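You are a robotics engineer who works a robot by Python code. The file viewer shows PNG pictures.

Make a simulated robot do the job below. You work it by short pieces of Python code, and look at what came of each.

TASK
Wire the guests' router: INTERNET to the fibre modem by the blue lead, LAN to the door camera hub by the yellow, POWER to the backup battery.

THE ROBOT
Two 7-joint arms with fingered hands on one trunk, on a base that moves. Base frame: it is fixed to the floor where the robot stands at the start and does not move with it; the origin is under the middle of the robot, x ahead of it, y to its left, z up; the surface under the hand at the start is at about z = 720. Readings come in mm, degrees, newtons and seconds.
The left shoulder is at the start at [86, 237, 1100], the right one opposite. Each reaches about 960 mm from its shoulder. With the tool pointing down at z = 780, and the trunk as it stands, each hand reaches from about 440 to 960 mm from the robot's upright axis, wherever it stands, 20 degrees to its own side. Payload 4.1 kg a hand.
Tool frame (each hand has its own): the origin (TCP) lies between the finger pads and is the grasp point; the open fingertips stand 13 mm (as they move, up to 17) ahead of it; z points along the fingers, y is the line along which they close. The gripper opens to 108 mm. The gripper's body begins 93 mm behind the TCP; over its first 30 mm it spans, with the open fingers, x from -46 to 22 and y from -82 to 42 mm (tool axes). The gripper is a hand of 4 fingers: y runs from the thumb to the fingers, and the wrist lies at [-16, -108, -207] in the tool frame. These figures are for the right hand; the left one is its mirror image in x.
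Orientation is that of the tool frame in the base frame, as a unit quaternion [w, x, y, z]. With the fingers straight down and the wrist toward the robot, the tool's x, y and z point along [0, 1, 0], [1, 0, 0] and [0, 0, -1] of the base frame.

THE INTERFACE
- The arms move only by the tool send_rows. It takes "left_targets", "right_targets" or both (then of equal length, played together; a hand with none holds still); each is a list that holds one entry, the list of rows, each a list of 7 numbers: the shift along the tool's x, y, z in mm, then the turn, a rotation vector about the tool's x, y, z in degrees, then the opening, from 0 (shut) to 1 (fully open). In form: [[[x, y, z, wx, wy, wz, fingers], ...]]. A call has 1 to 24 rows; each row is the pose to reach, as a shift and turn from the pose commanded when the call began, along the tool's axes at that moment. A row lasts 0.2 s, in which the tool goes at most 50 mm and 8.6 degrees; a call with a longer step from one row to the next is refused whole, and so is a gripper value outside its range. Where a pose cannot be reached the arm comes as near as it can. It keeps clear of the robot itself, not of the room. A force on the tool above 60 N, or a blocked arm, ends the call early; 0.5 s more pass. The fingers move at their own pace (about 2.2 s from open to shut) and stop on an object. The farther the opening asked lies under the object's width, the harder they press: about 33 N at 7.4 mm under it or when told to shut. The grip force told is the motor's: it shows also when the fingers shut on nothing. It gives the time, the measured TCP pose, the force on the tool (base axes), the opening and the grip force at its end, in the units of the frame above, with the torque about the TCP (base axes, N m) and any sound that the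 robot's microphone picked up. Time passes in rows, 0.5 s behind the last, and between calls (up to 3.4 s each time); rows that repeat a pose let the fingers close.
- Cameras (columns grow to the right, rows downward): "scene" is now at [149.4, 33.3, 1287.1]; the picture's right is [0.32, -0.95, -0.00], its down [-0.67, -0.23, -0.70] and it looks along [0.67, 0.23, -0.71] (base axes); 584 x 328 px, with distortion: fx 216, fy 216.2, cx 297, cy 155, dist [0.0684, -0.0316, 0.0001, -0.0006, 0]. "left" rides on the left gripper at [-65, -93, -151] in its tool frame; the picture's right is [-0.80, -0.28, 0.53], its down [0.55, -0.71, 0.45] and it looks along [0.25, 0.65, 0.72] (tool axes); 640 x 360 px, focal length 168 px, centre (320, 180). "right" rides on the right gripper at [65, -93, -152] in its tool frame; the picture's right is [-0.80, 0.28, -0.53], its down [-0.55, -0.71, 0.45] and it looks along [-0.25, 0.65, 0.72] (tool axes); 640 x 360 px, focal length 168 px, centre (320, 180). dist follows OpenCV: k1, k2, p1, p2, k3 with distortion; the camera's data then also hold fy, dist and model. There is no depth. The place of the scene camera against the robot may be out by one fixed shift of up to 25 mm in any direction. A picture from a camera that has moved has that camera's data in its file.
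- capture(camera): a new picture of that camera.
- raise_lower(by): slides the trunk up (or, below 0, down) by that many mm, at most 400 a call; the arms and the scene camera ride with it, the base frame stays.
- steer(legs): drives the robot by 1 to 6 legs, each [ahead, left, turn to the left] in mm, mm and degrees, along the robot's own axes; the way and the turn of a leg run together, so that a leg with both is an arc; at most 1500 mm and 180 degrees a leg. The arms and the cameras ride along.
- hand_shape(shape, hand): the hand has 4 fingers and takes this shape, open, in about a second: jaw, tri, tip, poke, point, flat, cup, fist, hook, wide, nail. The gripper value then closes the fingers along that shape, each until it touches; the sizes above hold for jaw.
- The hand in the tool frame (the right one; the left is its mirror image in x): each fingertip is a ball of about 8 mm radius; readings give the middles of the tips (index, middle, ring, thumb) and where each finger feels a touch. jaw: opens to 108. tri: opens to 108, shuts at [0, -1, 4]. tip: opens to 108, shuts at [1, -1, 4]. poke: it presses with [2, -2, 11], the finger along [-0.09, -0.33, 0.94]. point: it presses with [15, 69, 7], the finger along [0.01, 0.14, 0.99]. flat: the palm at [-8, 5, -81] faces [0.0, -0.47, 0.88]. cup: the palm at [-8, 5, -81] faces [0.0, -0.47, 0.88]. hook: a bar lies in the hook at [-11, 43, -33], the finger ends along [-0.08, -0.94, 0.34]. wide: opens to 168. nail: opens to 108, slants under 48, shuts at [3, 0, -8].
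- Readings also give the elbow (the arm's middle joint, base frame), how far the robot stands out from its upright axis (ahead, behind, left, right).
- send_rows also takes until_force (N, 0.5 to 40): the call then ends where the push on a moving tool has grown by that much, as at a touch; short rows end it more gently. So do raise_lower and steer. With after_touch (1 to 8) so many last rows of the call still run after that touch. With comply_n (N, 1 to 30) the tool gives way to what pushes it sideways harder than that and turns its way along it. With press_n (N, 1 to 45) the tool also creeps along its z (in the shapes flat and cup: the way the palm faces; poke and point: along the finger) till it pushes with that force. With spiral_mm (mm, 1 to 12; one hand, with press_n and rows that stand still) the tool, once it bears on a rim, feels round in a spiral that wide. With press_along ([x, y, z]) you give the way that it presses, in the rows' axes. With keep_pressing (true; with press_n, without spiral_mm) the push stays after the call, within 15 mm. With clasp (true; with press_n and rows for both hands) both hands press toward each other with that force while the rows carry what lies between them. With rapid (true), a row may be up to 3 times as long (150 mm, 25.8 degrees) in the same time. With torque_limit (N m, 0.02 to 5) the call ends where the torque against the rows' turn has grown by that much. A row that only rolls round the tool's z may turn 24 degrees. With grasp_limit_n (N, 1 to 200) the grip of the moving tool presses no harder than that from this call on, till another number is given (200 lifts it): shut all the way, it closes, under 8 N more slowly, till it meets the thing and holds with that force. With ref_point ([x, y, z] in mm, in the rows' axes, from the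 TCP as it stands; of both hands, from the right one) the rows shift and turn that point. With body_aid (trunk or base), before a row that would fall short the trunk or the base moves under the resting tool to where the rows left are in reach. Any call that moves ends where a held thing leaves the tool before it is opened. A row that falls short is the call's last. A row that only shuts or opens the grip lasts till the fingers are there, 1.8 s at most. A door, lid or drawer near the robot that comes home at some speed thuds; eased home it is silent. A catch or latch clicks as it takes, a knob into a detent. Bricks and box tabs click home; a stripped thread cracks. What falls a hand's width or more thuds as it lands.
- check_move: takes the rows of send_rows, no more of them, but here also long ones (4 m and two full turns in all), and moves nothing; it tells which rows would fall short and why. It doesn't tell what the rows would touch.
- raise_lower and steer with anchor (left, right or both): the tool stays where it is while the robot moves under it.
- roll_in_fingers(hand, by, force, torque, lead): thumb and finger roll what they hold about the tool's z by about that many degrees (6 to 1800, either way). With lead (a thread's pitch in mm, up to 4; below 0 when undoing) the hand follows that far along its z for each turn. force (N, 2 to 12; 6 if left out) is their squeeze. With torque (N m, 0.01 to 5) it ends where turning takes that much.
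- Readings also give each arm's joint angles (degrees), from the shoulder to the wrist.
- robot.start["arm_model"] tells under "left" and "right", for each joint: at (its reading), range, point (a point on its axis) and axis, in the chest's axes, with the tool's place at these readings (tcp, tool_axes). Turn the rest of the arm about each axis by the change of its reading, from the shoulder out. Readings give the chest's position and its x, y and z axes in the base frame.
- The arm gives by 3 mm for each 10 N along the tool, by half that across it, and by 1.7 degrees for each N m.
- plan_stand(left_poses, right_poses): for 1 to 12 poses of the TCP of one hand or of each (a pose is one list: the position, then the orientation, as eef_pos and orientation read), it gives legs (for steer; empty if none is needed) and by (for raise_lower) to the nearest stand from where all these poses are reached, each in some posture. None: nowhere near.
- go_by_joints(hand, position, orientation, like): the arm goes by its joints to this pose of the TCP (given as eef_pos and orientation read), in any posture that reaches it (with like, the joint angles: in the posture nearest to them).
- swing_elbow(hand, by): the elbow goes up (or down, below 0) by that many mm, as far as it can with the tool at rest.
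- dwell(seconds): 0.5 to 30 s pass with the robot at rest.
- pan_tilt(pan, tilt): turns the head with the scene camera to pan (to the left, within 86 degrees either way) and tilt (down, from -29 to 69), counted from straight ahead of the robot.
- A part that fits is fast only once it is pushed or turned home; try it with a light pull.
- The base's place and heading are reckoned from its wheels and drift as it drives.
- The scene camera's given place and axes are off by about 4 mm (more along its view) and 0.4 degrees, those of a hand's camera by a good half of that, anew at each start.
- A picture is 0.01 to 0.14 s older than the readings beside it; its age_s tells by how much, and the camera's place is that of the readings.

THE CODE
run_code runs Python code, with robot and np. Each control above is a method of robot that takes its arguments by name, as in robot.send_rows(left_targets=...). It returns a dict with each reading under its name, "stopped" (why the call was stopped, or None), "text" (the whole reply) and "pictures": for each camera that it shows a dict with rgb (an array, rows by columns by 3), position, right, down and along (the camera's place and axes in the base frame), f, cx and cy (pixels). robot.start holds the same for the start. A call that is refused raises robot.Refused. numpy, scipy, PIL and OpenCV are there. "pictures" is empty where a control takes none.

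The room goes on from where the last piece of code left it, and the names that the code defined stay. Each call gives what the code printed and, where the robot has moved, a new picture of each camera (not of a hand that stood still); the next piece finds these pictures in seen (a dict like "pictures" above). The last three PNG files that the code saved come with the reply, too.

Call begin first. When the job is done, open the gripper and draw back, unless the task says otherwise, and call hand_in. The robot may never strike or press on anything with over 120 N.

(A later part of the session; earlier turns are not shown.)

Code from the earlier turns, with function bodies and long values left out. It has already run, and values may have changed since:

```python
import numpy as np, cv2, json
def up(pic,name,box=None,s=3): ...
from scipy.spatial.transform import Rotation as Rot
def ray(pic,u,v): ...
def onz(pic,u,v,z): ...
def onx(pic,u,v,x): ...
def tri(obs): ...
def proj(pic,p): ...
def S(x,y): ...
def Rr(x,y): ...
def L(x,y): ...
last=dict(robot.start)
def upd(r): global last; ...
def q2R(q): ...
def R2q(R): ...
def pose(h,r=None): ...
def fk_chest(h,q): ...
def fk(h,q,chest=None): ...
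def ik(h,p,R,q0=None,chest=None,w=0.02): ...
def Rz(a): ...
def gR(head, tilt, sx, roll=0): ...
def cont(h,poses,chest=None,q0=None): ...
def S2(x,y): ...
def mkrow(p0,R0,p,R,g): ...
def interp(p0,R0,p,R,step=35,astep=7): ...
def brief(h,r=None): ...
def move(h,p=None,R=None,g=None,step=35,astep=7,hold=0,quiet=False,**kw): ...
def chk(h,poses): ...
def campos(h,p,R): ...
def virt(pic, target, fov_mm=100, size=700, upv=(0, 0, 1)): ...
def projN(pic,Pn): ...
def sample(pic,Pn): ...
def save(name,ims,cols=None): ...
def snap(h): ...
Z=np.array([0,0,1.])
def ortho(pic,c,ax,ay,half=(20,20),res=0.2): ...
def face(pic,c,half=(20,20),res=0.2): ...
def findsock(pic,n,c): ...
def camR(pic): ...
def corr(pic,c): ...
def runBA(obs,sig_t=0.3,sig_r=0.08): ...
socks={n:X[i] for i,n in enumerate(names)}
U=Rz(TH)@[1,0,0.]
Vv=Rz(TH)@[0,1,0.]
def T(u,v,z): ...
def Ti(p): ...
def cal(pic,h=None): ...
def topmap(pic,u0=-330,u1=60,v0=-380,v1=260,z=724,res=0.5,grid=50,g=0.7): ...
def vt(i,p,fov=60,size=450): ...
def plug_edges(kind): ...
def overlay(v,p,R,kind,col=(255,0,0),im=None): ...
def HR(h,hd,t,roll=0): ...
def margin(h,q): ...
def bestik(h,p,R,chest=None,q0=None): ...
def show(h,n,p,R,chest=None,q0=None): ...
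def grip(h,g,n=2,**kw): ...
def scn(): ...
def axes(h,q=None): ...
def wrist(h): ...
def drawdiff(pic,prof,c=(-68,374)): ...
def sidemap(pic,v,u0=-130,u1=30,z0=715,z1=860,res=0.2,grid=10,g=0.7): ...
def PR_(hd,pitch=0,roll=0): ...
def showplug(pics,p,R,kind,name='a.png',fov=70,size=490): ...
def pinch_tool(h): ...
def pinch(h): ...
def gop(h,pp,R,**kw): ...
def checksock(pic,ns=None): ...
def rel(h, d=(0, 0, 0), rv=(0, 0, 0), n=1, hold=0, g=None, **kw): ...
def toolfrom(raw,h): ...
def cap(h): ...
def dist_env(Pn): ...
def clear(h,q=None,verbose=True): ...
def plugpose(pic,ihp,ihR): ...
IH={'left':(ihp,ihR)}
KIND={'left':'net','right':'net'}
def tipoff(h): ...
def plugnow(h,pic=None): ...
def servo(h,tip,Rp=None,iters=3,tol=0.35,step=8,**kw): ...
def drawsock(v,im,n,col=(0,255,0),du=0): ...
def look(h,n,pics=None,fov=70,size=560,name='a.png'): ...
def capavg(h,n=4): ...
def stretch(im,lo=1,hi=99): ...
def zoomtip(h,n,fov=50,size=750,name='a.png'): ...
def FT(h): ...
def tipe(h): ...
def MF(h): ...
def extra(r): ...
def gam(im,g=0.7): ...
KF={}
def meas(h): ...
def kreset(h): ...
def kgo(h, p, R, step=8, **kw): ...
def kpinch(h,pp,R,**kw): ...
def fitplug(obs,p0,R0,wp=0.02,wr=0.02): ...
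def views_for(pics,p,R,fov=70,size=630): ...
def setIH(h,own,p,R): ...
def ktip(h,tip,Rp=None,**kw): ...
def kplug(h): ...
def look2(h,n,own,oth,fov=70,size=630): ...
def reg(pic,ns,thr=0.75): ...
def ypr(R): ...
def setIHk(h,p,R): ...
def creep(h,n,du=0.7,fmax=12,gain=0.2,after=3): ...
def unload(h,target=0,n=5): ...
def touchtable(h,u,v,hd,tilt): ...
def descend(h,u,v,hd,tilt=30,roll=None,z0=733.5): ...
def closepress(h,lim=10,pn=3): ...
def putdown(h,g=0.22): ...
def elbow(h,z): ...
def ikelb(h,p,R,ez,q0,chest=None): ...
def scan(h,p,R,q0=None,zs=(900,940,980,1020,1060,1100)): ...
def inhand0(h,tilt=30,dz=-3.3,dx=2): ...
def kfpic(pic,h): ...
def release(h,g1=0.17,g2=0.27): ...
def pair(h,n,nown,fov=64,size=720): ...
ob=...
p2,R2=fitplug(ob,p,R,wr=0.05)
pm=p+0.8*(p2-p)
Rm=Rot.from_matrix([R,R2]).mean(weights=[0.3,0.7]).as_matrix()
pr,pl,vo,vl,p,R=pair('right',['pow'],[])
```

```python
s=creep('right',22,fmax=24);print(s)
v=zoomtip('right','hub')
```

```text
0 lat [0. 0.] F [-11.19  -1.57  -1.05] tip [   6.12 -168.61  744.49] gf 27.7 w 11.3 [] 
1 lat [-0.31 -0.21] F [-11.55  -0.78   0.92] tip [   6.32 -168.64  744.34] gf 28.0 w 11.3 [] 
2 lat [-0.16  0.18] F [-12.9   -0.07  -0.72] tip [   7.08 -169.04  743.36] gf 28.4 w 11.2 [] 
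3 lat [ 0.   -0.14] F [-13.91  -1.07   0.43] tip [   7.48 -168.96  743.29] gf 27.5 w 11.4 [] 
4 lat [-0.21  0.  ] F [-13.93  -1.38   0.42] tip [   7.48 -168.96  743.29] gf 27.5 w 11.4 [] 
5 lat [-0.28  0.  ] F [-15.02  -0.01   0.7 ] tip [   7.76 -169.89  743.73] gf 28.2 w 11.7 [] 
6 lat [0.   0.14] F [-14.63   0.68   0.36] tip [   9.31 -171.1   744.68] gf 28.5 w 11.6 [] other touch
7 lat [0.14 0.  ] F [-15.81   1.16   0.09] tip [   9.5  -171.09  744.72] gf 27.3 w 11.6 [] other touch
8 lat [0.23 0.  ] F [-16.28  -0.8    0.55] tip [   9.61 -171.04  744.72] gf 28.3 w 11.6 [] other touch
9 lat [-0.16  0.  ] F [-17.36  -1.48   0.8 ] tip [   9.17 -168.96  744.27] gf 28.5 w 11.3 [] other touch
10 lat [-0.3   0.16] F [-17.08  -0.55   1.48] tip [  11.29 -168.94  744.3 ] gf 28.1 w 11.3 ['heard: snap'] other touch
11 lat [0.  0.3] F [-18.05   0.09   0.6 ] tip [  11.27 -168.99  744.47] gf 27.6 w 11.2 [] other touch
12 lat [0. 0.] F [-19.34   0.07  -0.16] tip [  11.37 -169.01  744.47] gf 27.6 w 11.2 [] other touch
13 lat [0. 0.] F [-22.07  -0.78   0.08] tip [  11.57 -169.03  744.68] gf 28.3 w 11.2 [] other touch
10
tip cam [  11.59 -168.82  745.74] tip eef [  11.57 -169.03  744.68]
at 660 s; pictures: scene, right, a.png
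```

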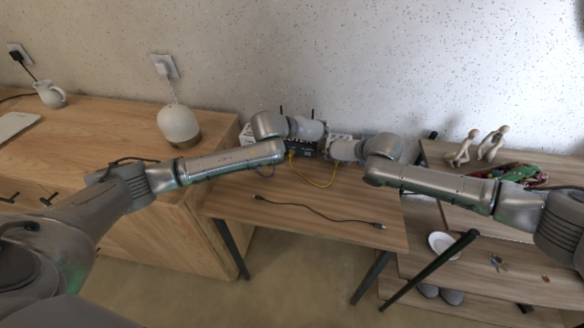

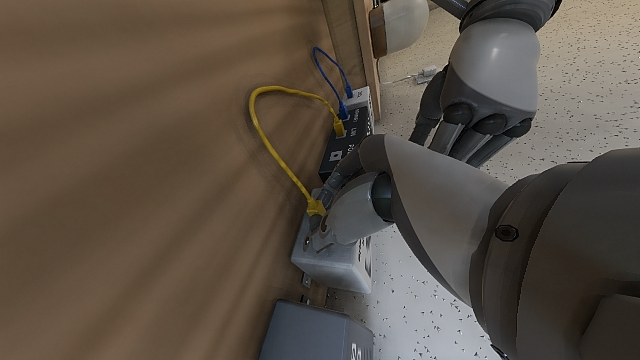

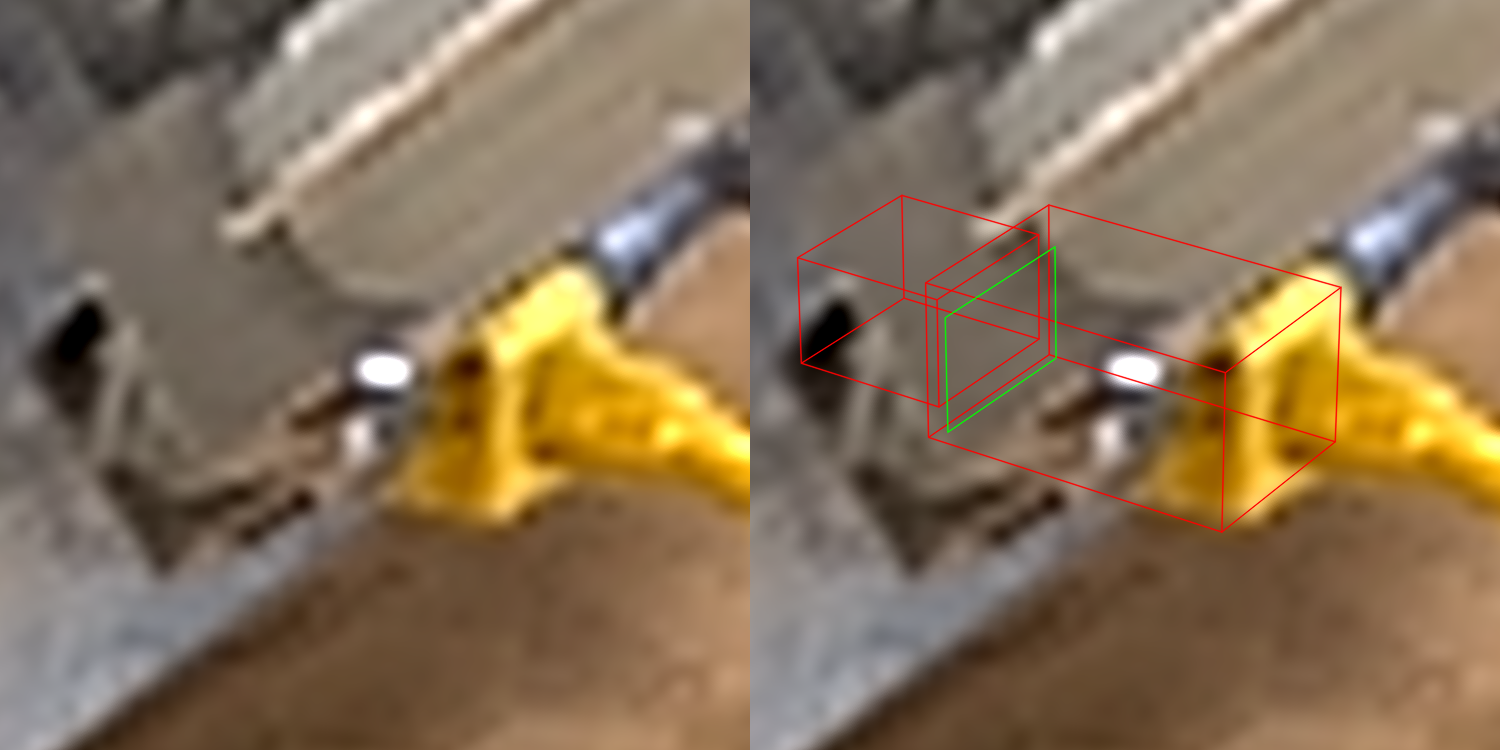

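```python
print(last['right_touch'])
p,R=pose('right');print([Ti(p+R@np.array(t)) for t in last['right_touch'] if t])
unload('right',0);print(last['right_touch'])
grip('right',0.19,n=2);brief('right')
rel('right',-3*U+1*Z,n=2,until_force=3);print(MF('right'))
rel('right',-8*U+20*Z,n=6,until_force=3);brief('right')
rel('right',-50*U+50*Z-10*Vv,n=6);brief('right');clear('right')
move('right',T(-90,-270,900),HR('right',-20,35));clear('right')
move('left',T(40,-110,850),HR('left',25,45),step=25);clear('left')
pl=capavg('left');print(Ti(pl['position']))
save('a.png',topmap(pl,-45,15,-210,80,z=749,res=0.2,grid=10));save('b.png',topmap(cap('right')))
```

```text
[[1.6, 8.1, -5.9], None, [-28.9, 16.7, -30.6], [-1.1, -7.0, -4.3]]
[array([ -11.21, -162.71,  746.48]), array([  -0.28, -156.77,  784.69]), array([  -8.59, -177.89,  745.82])]
  F [2.2  1.49 0.5 ] tip [  11.23 -170.38  744.44] []
[[1.0, 8.3, -6.1], None, [-29.9, 18.2, -31.6], [0.5, -6.4, -6.1]]
right pos [718.4, 61.4, 742.9] F [0.2, 0.3, 0.3] M [0.02, -0.05, -0.04] w 21.2 gf 0.0 q [62, 30, -82, 85, 46, -23, -19] elb [431, -337, 1004] stop=None ['right_touch: [-, -, [-30.4, 17.6, -30.7], -]', "right joints allow a turn about the tool's z of: [60.0, -10.0]"]
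[-0.19  0.12 -0.1 ]
right pos [706.7, 60.4, 763.9] F [-0.3, 0.7, 0.8] M [0.02, 0.0, -0.01] w 21.3 gf 0.2 q [62, 32, -81, 90, 45, -26, -17] elb [426, -348, 1010] stop=None ["right joints allow a turn about the tool's z of: [70.0, -20.0]"]
right pos [658.7, 42.4, 813.0] F [0.3, -0.3, 0.3] M [0.03, -0.02, -0.01] w 21.3 gf 0.1 q [61, 38, -77, 105, 39, -34, -10] elb [415, -388, 1019] stop=None ["right joints allow a turn about the tool's z of: [90.0, -240.0]"]
   clear right [('post', (116, 12)), ('tray', (139, 12)), ('shelf', (147, 9))]
right pos [650.3, -45.3, 899.9] F [-0.2, -1.0, -0.1] M [-0.01, -0.04, 0.05] w 21.1 gf 0.1 q [62, 48, -70, 120, 35, -55, 6] elb [395, -447, 1059] stop=None ["right joints allow a turn about the tool's z of: [150.0, -250.0]"]
   err [ 1.6  0.6 -0.1] 0.0
   clear right [('post', (174, 9)), ('tray', (198, 8)), ('shelf', (208, 8))]
left pos [757.8, 129.6, 848.7] F [0.2, -0.3, 0.1] M [0.01, 0.0, -0.01] w 30.6 gf 0.0 q [40, 28, -42, 100, 12, -64, -14] elb [346, 370, 897] stop=None ["left joints allow a turn about the tool's z of: [120.0, -90.0]"]
   err [ 0.7  0.2 -1.3] 0.2
   clear left [('cab', (58, 3)), ('table', (118, 3)), ('wall', (156, 4))]
[-138.83  -90.73  911.72]
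at 677 s; pictures: scene, right, left, a.png, b.png
```

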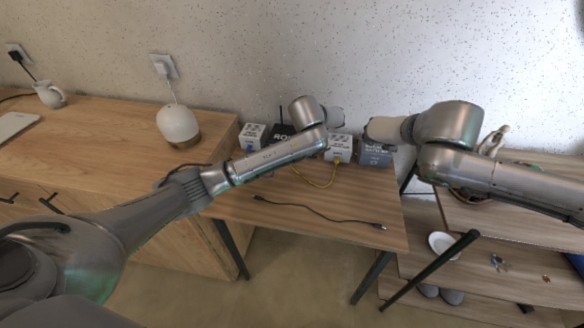

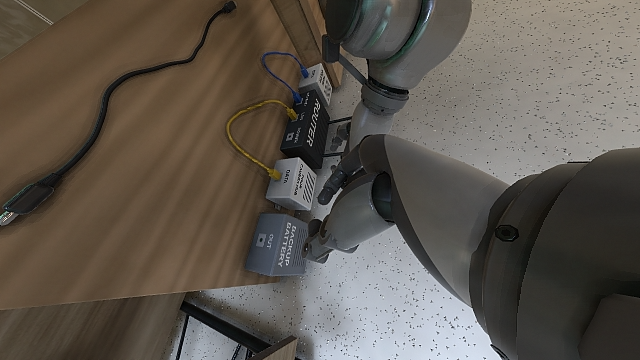

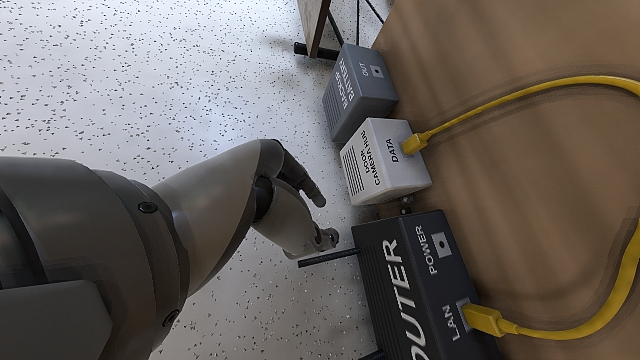

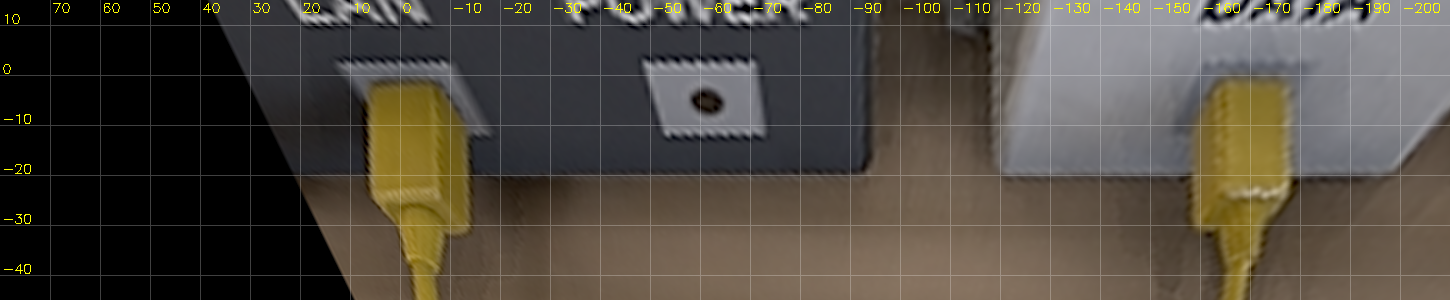

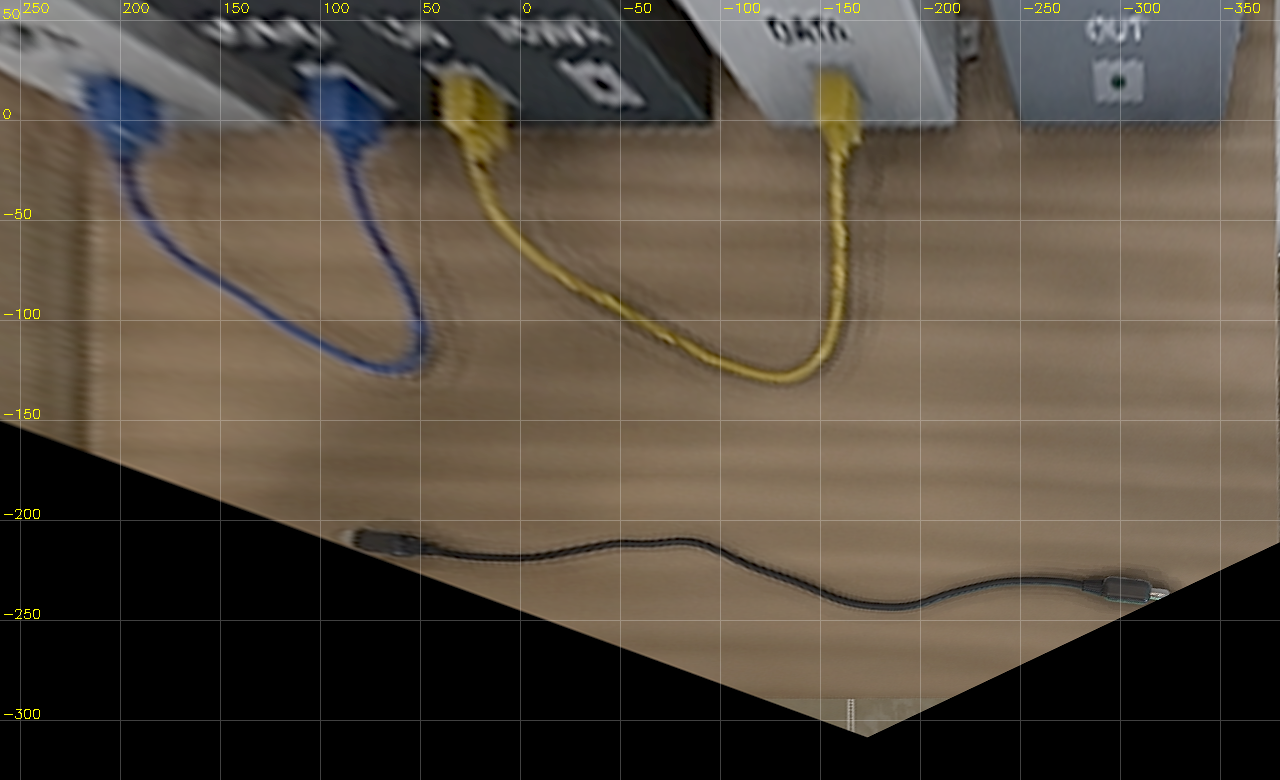

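```python
rel('left',-50*U+40*Z,n=4);elbow('left',1040)
grip('left',0.25);KIND['left']='dc'
move('left',T(-150,40,850),HR('left',55,30));clear('left');elbow('left',1070)
gop('left',T(-211,66,785),HR('left',85,30,-4),astep=6);clear('left')
pl=capavg('left',2);pr=capavg('right',2)
showplug([pl,pr],T(-211,67,725.7),PR_(85),'dc')
```

```text
elbow [ 386.  450. 1038.] [ 58.  48. -71. 114.  15. -64.  19.] []
   clear left [('cab', (168, 11)), ('diff', (172, 3)), ('wall', (208, 4))]
left pos [547.3, 256.5, 851.2] F [1.0, 0.5, -0.2] M [0.03, 0.01, 0.0] w 25.5 gf 0.0 q [40, 62, -64, 138, 14, -87, 45] elb [280, 540, 1016] stop=None ["left joints allow a turn about the tool's z of: [270.0, -110.0]"]
   err [-2.2  2.7  1.2] 0.3
   clear left [('cab', (139, 11)), ('table', (208, 2)), ('diff', (215, 12))]
   elbow [ 301.  549. 1067.] [ 50.  67. -77. 138.  14. -83.  54.] []
   clear left [('cab', (171, 10)), ('table', (210, 2)), ('diff', (219, 12))]
left pos [487.3, 270.0, 788.8] F [0.6, -0.5, 0.1] M [0.0, 0.0, 0.01] w 25.5 gf 0.1 q [40, 54, -79, 136, 5, -112, 77] elb [299, 505, 974] stop=None ["left joints allow a turn about the tool's z of: [290.0, 0.0]"]
   err [ 1.8 -0.5  0.5] 0.1
   clear left [('cab', (100, 12)), ('table', (145, 2)), ('diff', (197, 3))]
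at 685 s; pictures: scene, left, a.png
```

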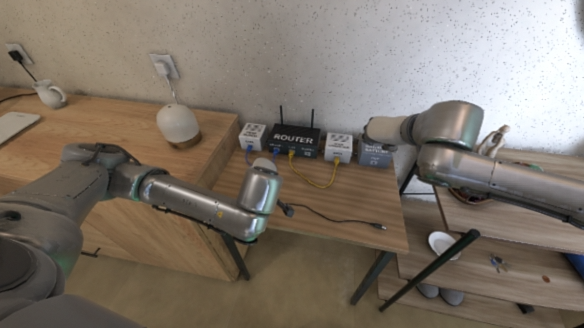

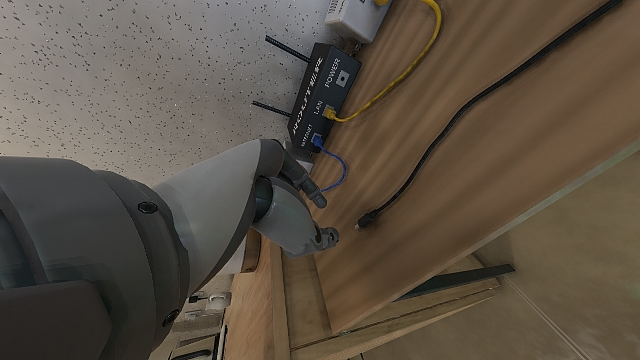

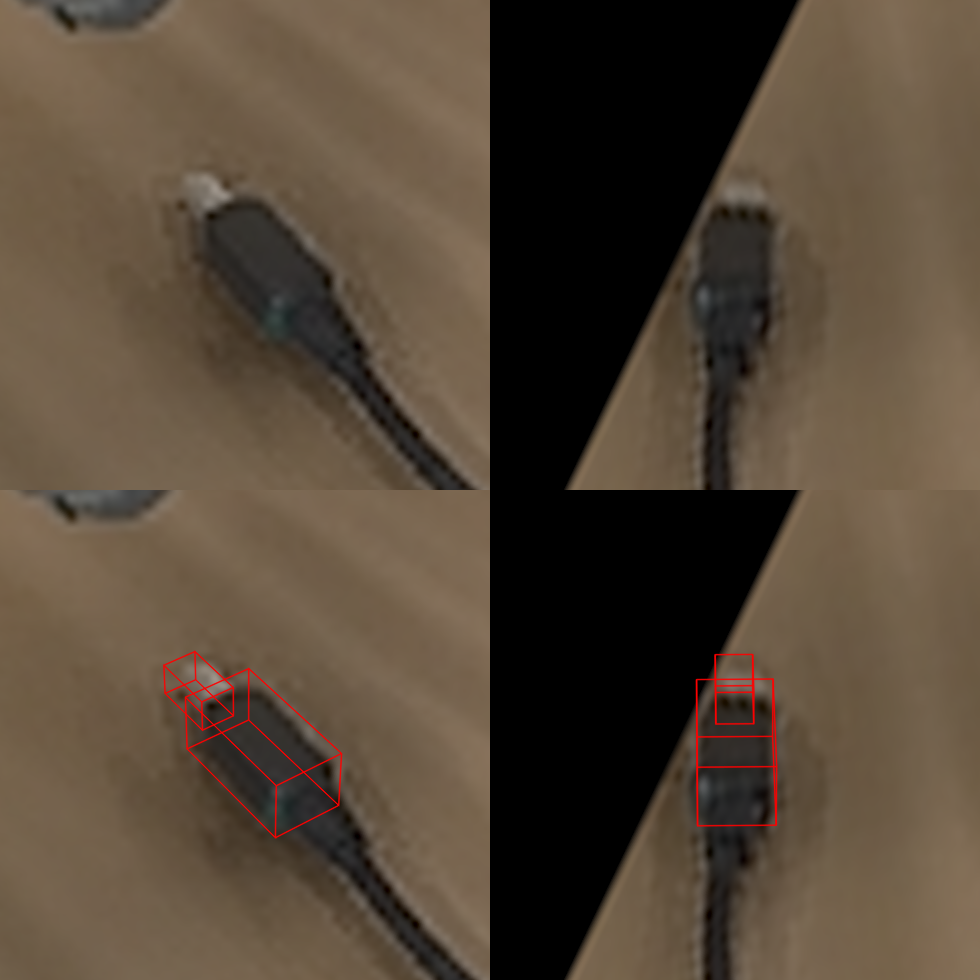

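```python
elbow('left',1050)
gop('left',T(-211.2,63.5,756),HR('left',82,30,-4),step=15)
descend('left',-211.2,63.5,82);clear('left')
pl0=capavg('left',2)
closepress('left',10,5)
rel('left',14*Z,n=4,hold=1,grasp_limit_n=28);brief('left');print(last['left_fingertips'])
plA=capavg('left',2);pr=capavg('right',2)
IH['left']=inhand0('left',30,dz=-4.5,dx=1.5)
t=[]
for x in(pl0,plA):
    p,R=plugpose(x,*IH['left']);v=virt(x,p,60,500,R[:,2]);t.append(overlay(v,p,R,'dc'))
v=virt(pr,p,60,500);t.append(overlay(v,p,R,'dc'))
save('a.png',t)
```

```text
elbow [ 346.  501. 1055.] [  57.   58.  -99.  138.   13. -108.   93.] []
   clear left [('table', (144, 2)), ('cab', (147, 11)), ('diff', (192, 3))]
left pos [484.3, 268.0, 761.0] F [0.0, 0.8, -0.5] M [0.0, 0.03, 0.02] w 25.5 gf 0.1 q [55, 57, -101, 135, 8, -104, 92] elb [339, 505, 1037] stop=None ["left joints allow a turn about the tool's z of: [300.0, -10.0]"]
   err [-1.2  0.   1.7] 0.2
   meas-target [ 0.21 -1.81 -1.05] ang 0.23
   meas-target [-0.98 -0.2  -0.32] ang 0.2
   meas-target [0.58 0.47 0.51] ang 0.27
left pos [485.1, 267.0, 734.4] F [0.0, -0.1, 1.4] M [0.03, 0.0, 0.02] w 25.6 gf 0.0 q [53, 56, -102, 132, 6, -102, 93] elb [338, 498, 1026] stop=stopped in row 6 (left hand): the force on the tool changed by as much as was asked; the commanded pose now lies on the row's line, as far along as the tool got ["left joints allow a turn about the tool's z of: [300.0, -20.0]", "stopped in row 6 (left hand): the force on the tool changed by as much as was asked; the commanded pose now lies on the row's line, as far along as the tool got"]
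pinch [-210.91   62.46  731.4 ]
   clear left [('table', (93, 2)), ('cab', (110, 10)), ('diff', (183, 3))]
left pos [484.9, 267.5, 734.8] F [-0.5, 1.7, 2.9] M [0.03, 0.04, -0.04] w 6.5 gf 10.2 q [53, 56, -102, 132, 6, -102, 93] elb [339, 498, 1024] stop=None ['left_touch: [[-1.8, 2.6, 3.9], -, -, [-0.8, -10.6, 6.8]]', "left joints allow a turn about the tool's z of: [300.0, -20.0]"]
[[-2.3, 8.1, 5.4], [9.2, -2.8, -62.9], [26.9, -5.0, -70.8], [0.4, -14.2, 3.4]] [-214.82   63.57  730.32]
left pos [486.2, 267.4, 746.5] F [-0.1, -0.6, -0.6] M [-0.04, 0.01, 0.01] w 7.3 gf 11.8 q [54, 56, -102, 133, 6, -103, 92] elb [339, 500, 1031] stop=None ['left_touch: [[-0.9, 3.8, 3.8], -, -, [0.1, -7.7, 2.4]]', "left joints allow a turn about the tool's z of: [300.0, -10.0]"]
[[-0.9, 8.9, 4.3], [9.0, -3.0, -64.4], [26.9, -5.0, -70.8], [0.4, -14.2, 3.4]]
at 695 s; pictures: scene, left, a.png
```

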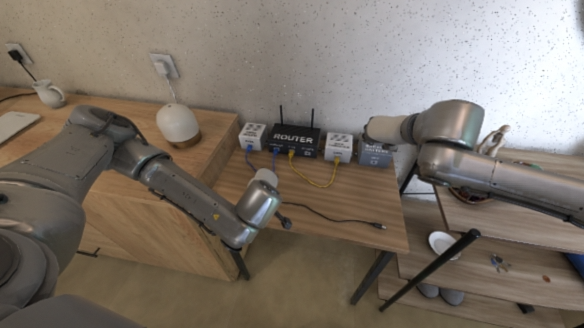

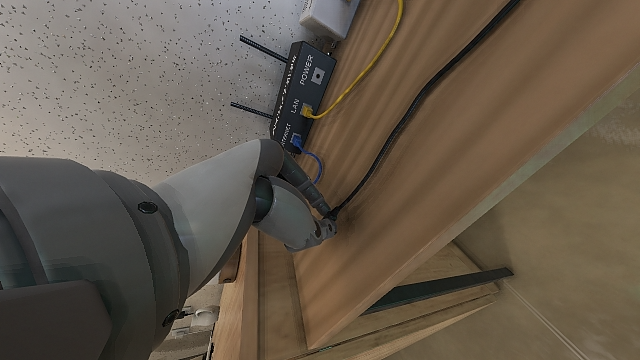

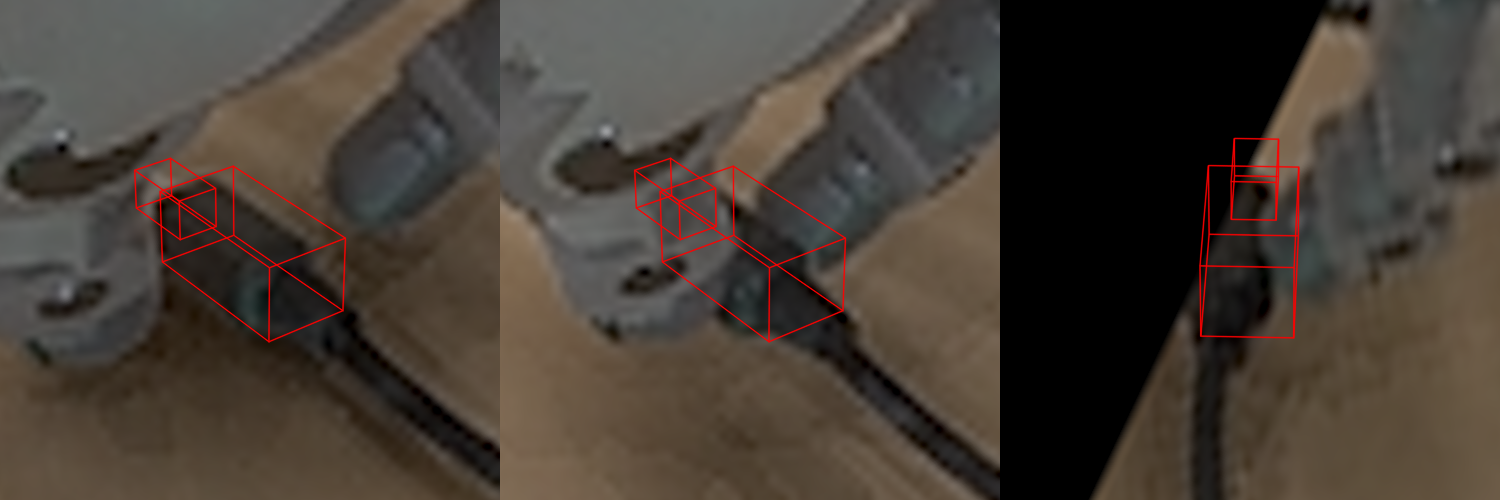

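```python
IH['left']=(IH['left'][0]+[0,-2.3,0],IH['left'][1])
gop('left',T(-180,50,775),HR('left',72,30,-4),step=8,astep=4,until_force=5);clear('left')
gop('left',T(-125,15,785),HR('left',50,30,-4),step=8,astep=4,until_force=5);clear('left')
elbow('left',985)
gop('left',T(-85,-25,785),HR('left',25,30,-4),step=8,astep=4,until_force=5);clear('left')
if last['left_elbow'][2]>990: elbow('left',970)
gop('left',T(-58,-60,770),HR('left',0,30,-4),step=8,astep=4,until_force=5);clear('left')
if last['left_elbow'][2]>990: elbow('left',975)
save('a.png',topmap(cap('right')))
```

```text
left pos [516.6, 260.6, 778.4] F [-0.4, 0.3, 0.2] M [0.03, 0.0, -0.01] w 7.5 gf 12.5 q [59, 60, -102, 134, 6, -94, 84] elb [342, 510, 1069] stop=None ['left_touch: [[-2.1, 4.7, 4.2], -, -, [-0.4, -7.7, 3.3]]', "left joints allow a turn about the tool's z of: [290.0, -30.0]"]
   err [-1.4  1.9  0.1] 0.4
   clear left [('table', (132, 2)), ('cab', (140, 10)), ('diff', (200, 3))]
left pos [577.7, 229.7, 788.9] F [0.6, 0.1, 1.0] M [0.03, 0.02, 0.0] w 7.5 gf 13.0 q [63, 64, -103, 128, 1, -68, 70] elb [344, 517, 1101] stop=None ['left_touch: [[-2.4, 3.9, 4.4], -, -, [-1.1, -7.8, 3.0]]', "left joints allow a turn about the tool's z of: [70.0, -60.0]"]
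   err [ 1.1 -1.6  0.6] 0.3
   clear left [('table', (140, 2)), ('cab', (150, 9)), ('diff', (196, 12))]
   elbow [286. 527. 997.] [ 40.  59. -73. 128.   3. -73.  48.] []
   clear left [('cab', (99, 11)), ('table', (139, 2)), ('diff', (198, 12))]
left pos [620.5, 196.9, 787.7] F [1.2, 0.7, 0.4] M [-0.01, -0.04, 0.03] w 6.3 gf 12.4 q [46, 62, -76, 120, 11, -45, 31] elb [301, 536, 1033] stop=None ['left_touch: [[-2.8, 3.2, 4.3], -, -, [-0.6, -8.5, 3.4]]', "left joints allow a turn about the tool's z of: [260.0, -160.0]"]
   err [-0.5 -0.3 -0.6] 0.1
   clear left [('cab', (115, 10)), ('table', (138, 2)), ('diff', (178, 12))]
   elbow [275. 526. 978.] [ 35.  57. -61. 121.  17. -50.  17.] []
   clear left [('cab', (93, 11)), ('table', (139, 2)), ('diff', (187, 12))]
left pos [651.7, 166.9, 774.7] F [-0.3, -1.8, -0.9] M [-0.01, -0.03, 0.0] w 6.7 gf 12.2 q [51, 61, -76, 112, 42, -25, -10] elb [321, 520, 1045] stop=None ['left_touch: [[-1.6, 3.5, 4.1], -, -, [-0.5, -8.4, 2.7]]', "left joints allow a turn about the tool's z of: [240.0, -120.0]"]
   err [-0.5  0.4  1.4] 0.6
   clear left [('table', (125, 2)), ('cab', (140, 10)), ('dev', (149, 4))]
   elbow [292. 506. 971.] [ 37.  54. -54. 112.  51. -38. -28.] []
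   clear left [('cab', (99, 12)), ('table', (125, 2)), ('dev', (149, 4))]
at 709 s; pictures: scene, left, a.png
```

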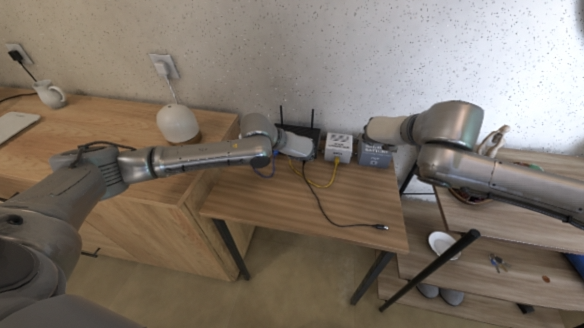

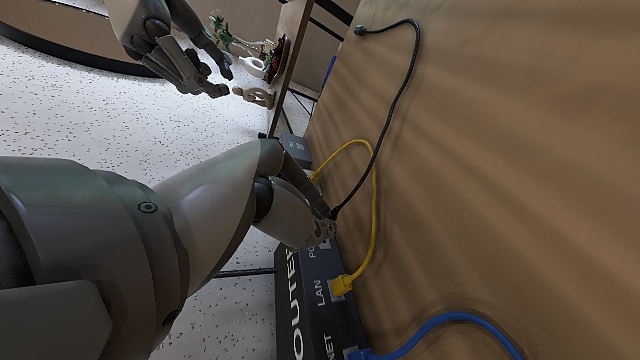

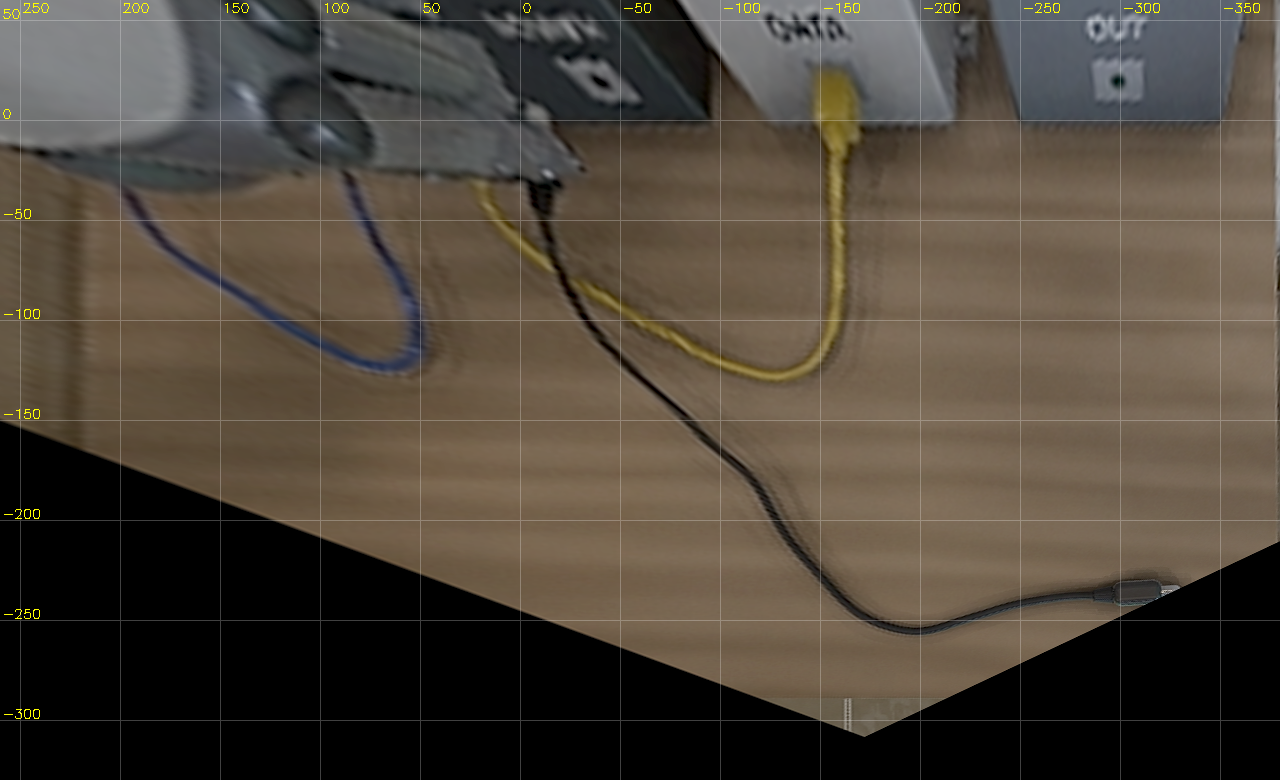

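```python
scan('right',T(28,-155,842),HR('right',6,60),zs=(960,1000,1040))
elbow('right',1020)
move('right',T(-15,-200,870),HR('right',0,50),step=20);clear('right')
move('right',T(28,-155,842),HR('right',6,60),step=20);clear('right')
kreset('left')
for du in(-22,-16,-11): ktip('left',socks['pow']+du*U,until_force=4)
brief('left');clear('left')
pl,pr,vo,vt_,p,R=pair('left',['pow'],[])
```

```text
960 [ 55.  27. -67.  89.  29. -24. -36.] 0.0   clear right [('post', (63, 12)), ('tray', (91, 12)), ('shelf', (93, 12))]
1000 [ 61.  30. -78.  86.  15. -17. -14.] 0.0   clear right [('post', (74, 11)), ('tray', (93, 9)), ('shelf', (100, 10))]
1040 [ 68.  32. -89.  80. -13.  -9.  23.] 0.0   clear right [('tray', (71, 9)), ('post', (84, 10)), ('shelf', (105, 9))]
   elbow [ 390. -441. 1029.] [ 58.  46. -64. 120.  36. -58.   1.] []
   clear right [('post', (161, 12)), ('tray', (188, 12)), ('shelf', (194, 12))]
right pos [715.7, 33.5, 871.2] F [0.0, -0.6, 0.2] M [-0.02, 0.03, -0.01] w 21.1 gf 0.0 q [59, 38, -70, 103, 31, -35, -20] elb [410, -393, 1010] stop=None ['left_touch: [[-0.7, 3.8, 3.7], -, -, [0.1, -7.9, 3.1]]', "right joints allow a turn about the tool's z of: [70.0, -240.0]"]
   err [1.6 0.4 1.2] 0.4
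   clear right [('post', (116, 10)), ('tray', (138, 12)), ('shelf', (147, 9))]
right pos [750.0, 81.5, 841.9] F [-1.2, -0.3, -0.7] M [0.02, 0.0, 0.01] w 21.1 gf 0.1 q [57, 29, -71, 89, 24, -21, -28] elb [412, -343, 974] stop=None ['left_touch: [[-1.1, 3.7, 3.1], -, -, [0.9, -8.1, 3.1]]', "right joints allow a turn about the tool's z of: [50.0, -140.0]"]
   err [-1.  -1.7 -0.1] 0.3
   clear right [('post', (72, 12)), ('tray', (96, 12)), ('shelf', (102, 10))]
   meas-target [ 0.99 -0.06 -0.81] ang 0.35
   meas-target [-2.52  0.18 -0.12] ang 0.5
   meas-target [ 0.75 -1.1  -0.79] ang 0.24
left pos [677.6, 166.9, 750.9] F [0.1, 0.3, 0.2] M [-0.02, 0.03, 0.03] w 6.1 gf 12.8 q [40, 51, -56, 105, 54, -35, -32] elb [306, 496, 968] stop=None ['left_touch: [[-1.0, 4.3, 3.5], -, -, [0.0, -8.8, 3.0]]', "left joints allow a turn about the tool's z of: [120.0, -90.0]"]
   clear left [('cab', (92, 12)), ('table', (103, 2)), ('dev', (116, 4))]
   reg pow 0.94 0.8 -1.2
   shift [0.51 0.07 0.66]
at 717 s; pictures: scene, right, left, a.png, b.png
```

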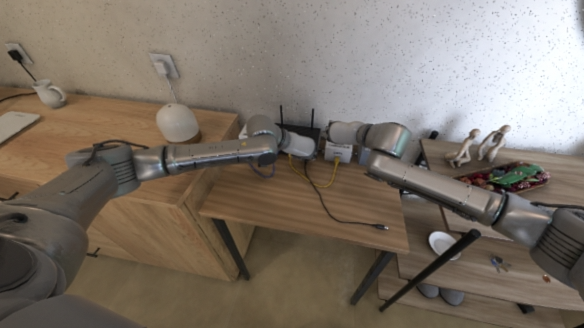

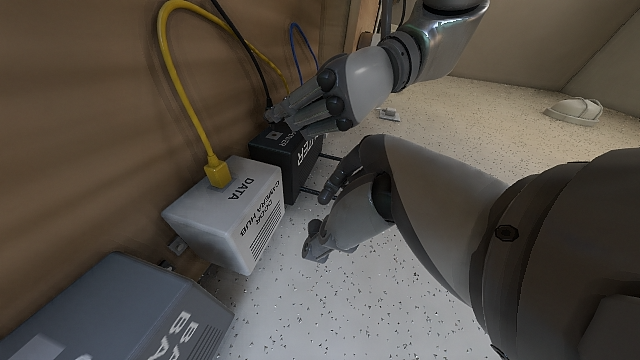

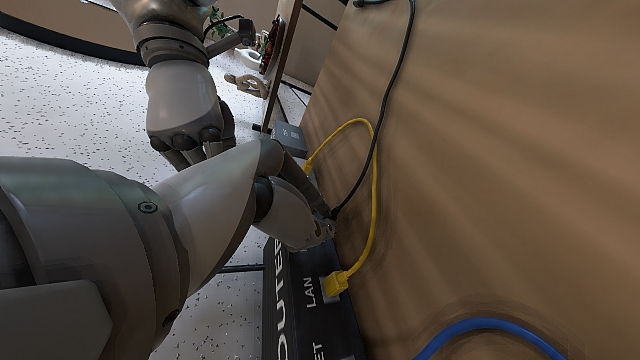

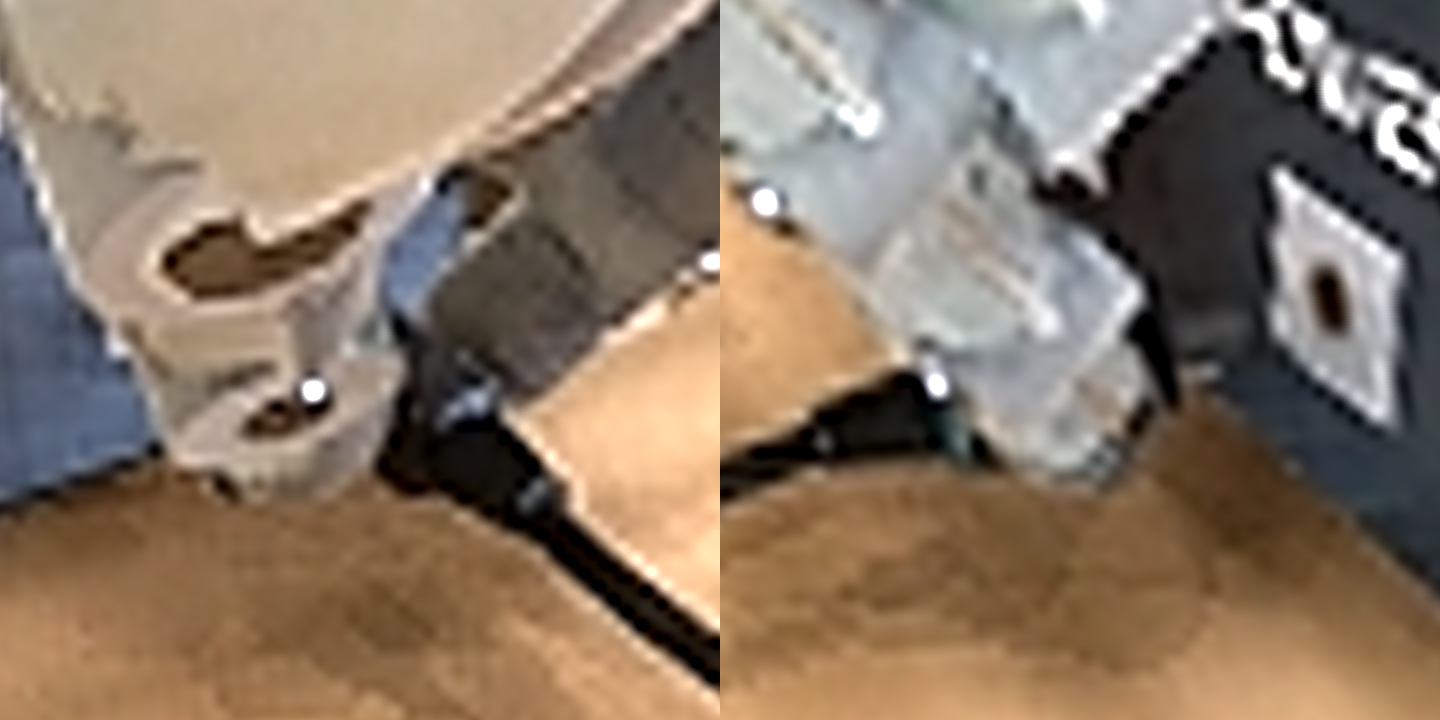

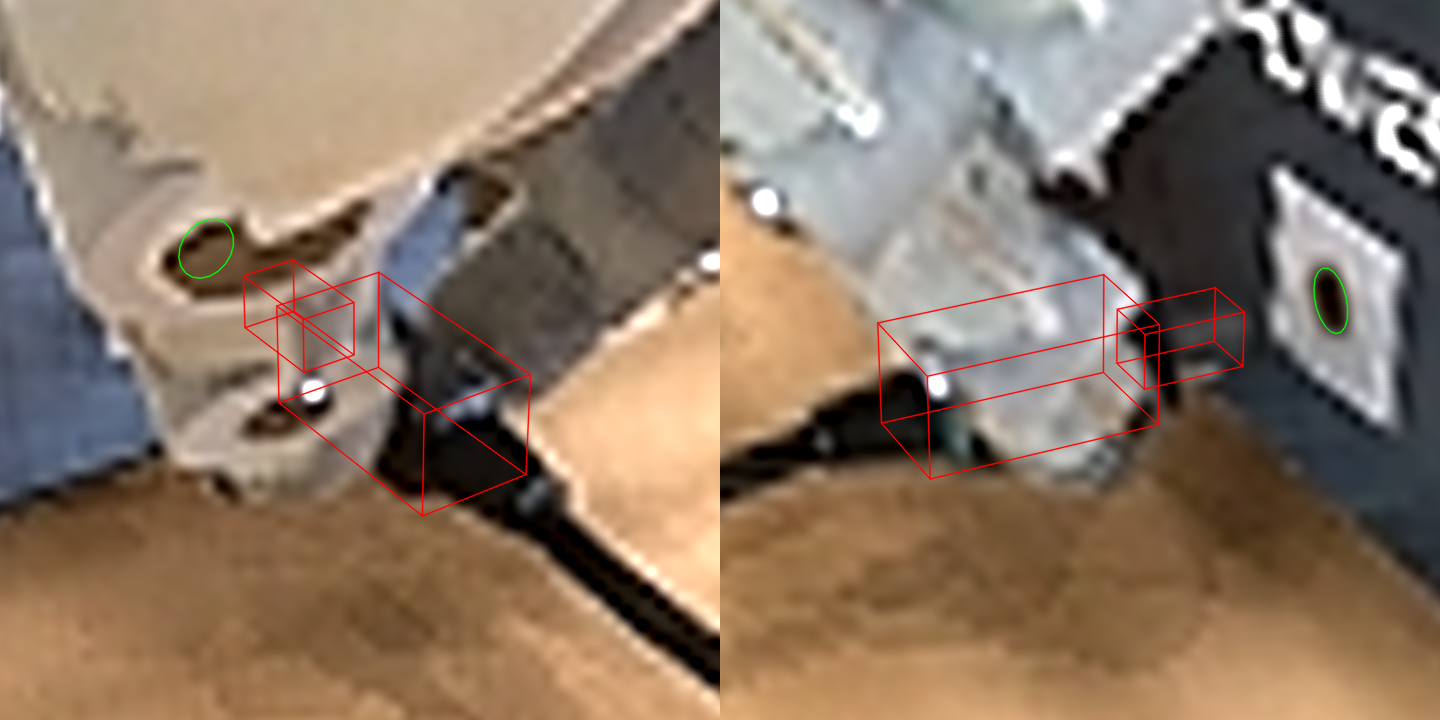

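```python
IH['left']=(IH['left'][0]+KF['left'][1].T@(1.3*U-0.5*Z),IH['left'][1])
ktip('left',socks['pow']-3.5*U,until_force=2.5)
prg=capavg('right',6);prg['position']=pr['position']
def zoom2(pic,c,n,p,R,kind,fov=36,size=720,name='a.png',g=0.6):
    v=virt(pic,c,fov,size);im=gam(stretch(v['rgb'],0.2,99.5),g)
    save(name,[im,drawsock(v,overlay(v,p,R,kind,im=im.copy()),n)]);return v
p,R=kplug('left');v=zoom2(prg,socks['pow']-6*U,'pow',p,R,'dc')
```

```text
meas-target [0.5  1.06 0.49] ang 0.27
at 718 s; pictures: scene, left, a.png
```

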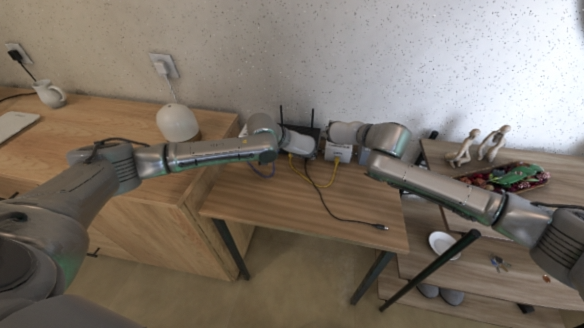

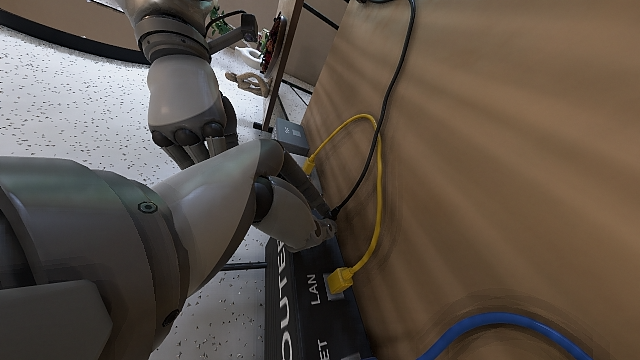

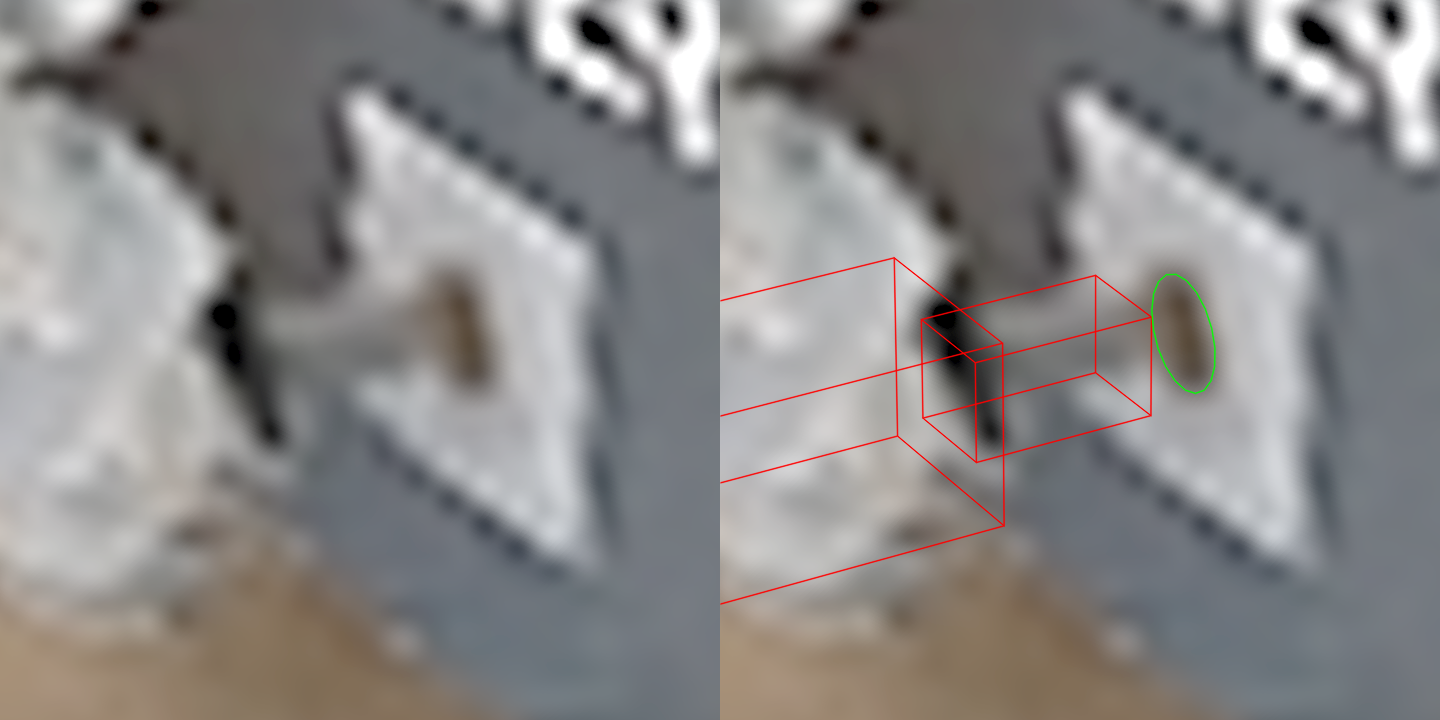

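```python
rel('left',-0.6*Vv-1.2*Z,n=1,hold=1)
rel('left',9*U,n=20,hold=2,until_force=3);brief('left');print(MF('left'),tipe('left'))
creep('left',3,du=0.6,fmax=5)
prg=capavg('right',6);prg['position']=pr['position']
pe,Re=meas('left');v=zoom2(prg,socks['pow']-9*U,'pow',pe+Re@IH['left'][0],Re@IH['left'][1],'dc',fov=56)
```

```text
left pos [688.7, 167.9, 751.0] F [-1.9, 0.6, 0.0] M [0.0, 0.01, 0.03] w 5.5 gf 23.3 q [41, 51, -57, 103, 56, -35, -34] elb [316, 493, 974] stop=stopped in row 10 (left hand): the force on the tool changed by as much as was asked; the commanded pose now lies on the row's line, as far along as the tool got ['left_touch: [[-2.0, 3.6, 4.3], -, -, [-0.9, -8.1, 2.4]]', "left joints allow a turn about the tool's z of: [110.0, -90.0]", "stopped in row 10 (left hand): the force on the tool changed by as much as was asked; the commanded pose now lies on the row's line, as far along as the tool got"]
[-1.81  0.84  0.  ] [  2.22 -60.9  742.65]
0 lat [0.17 0.  ] F [-2.2   0.52  0.41] tip [  2.2  -61.1  742.75] gf 28.2 w 4.9 [] 
1 lat [0. 0.] F [-2.03  0.42  0.25] tip [  2.2  -61.1  742.75] gf 27.8 w 4.9 [] 
2 lat [0. 0.] F [-3.58  0.28  0.18] tip [  2.69 -61.16 742.85] gf 27.9 w 4.9 []
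at 726 s; pictures: scene, left, a.png
```

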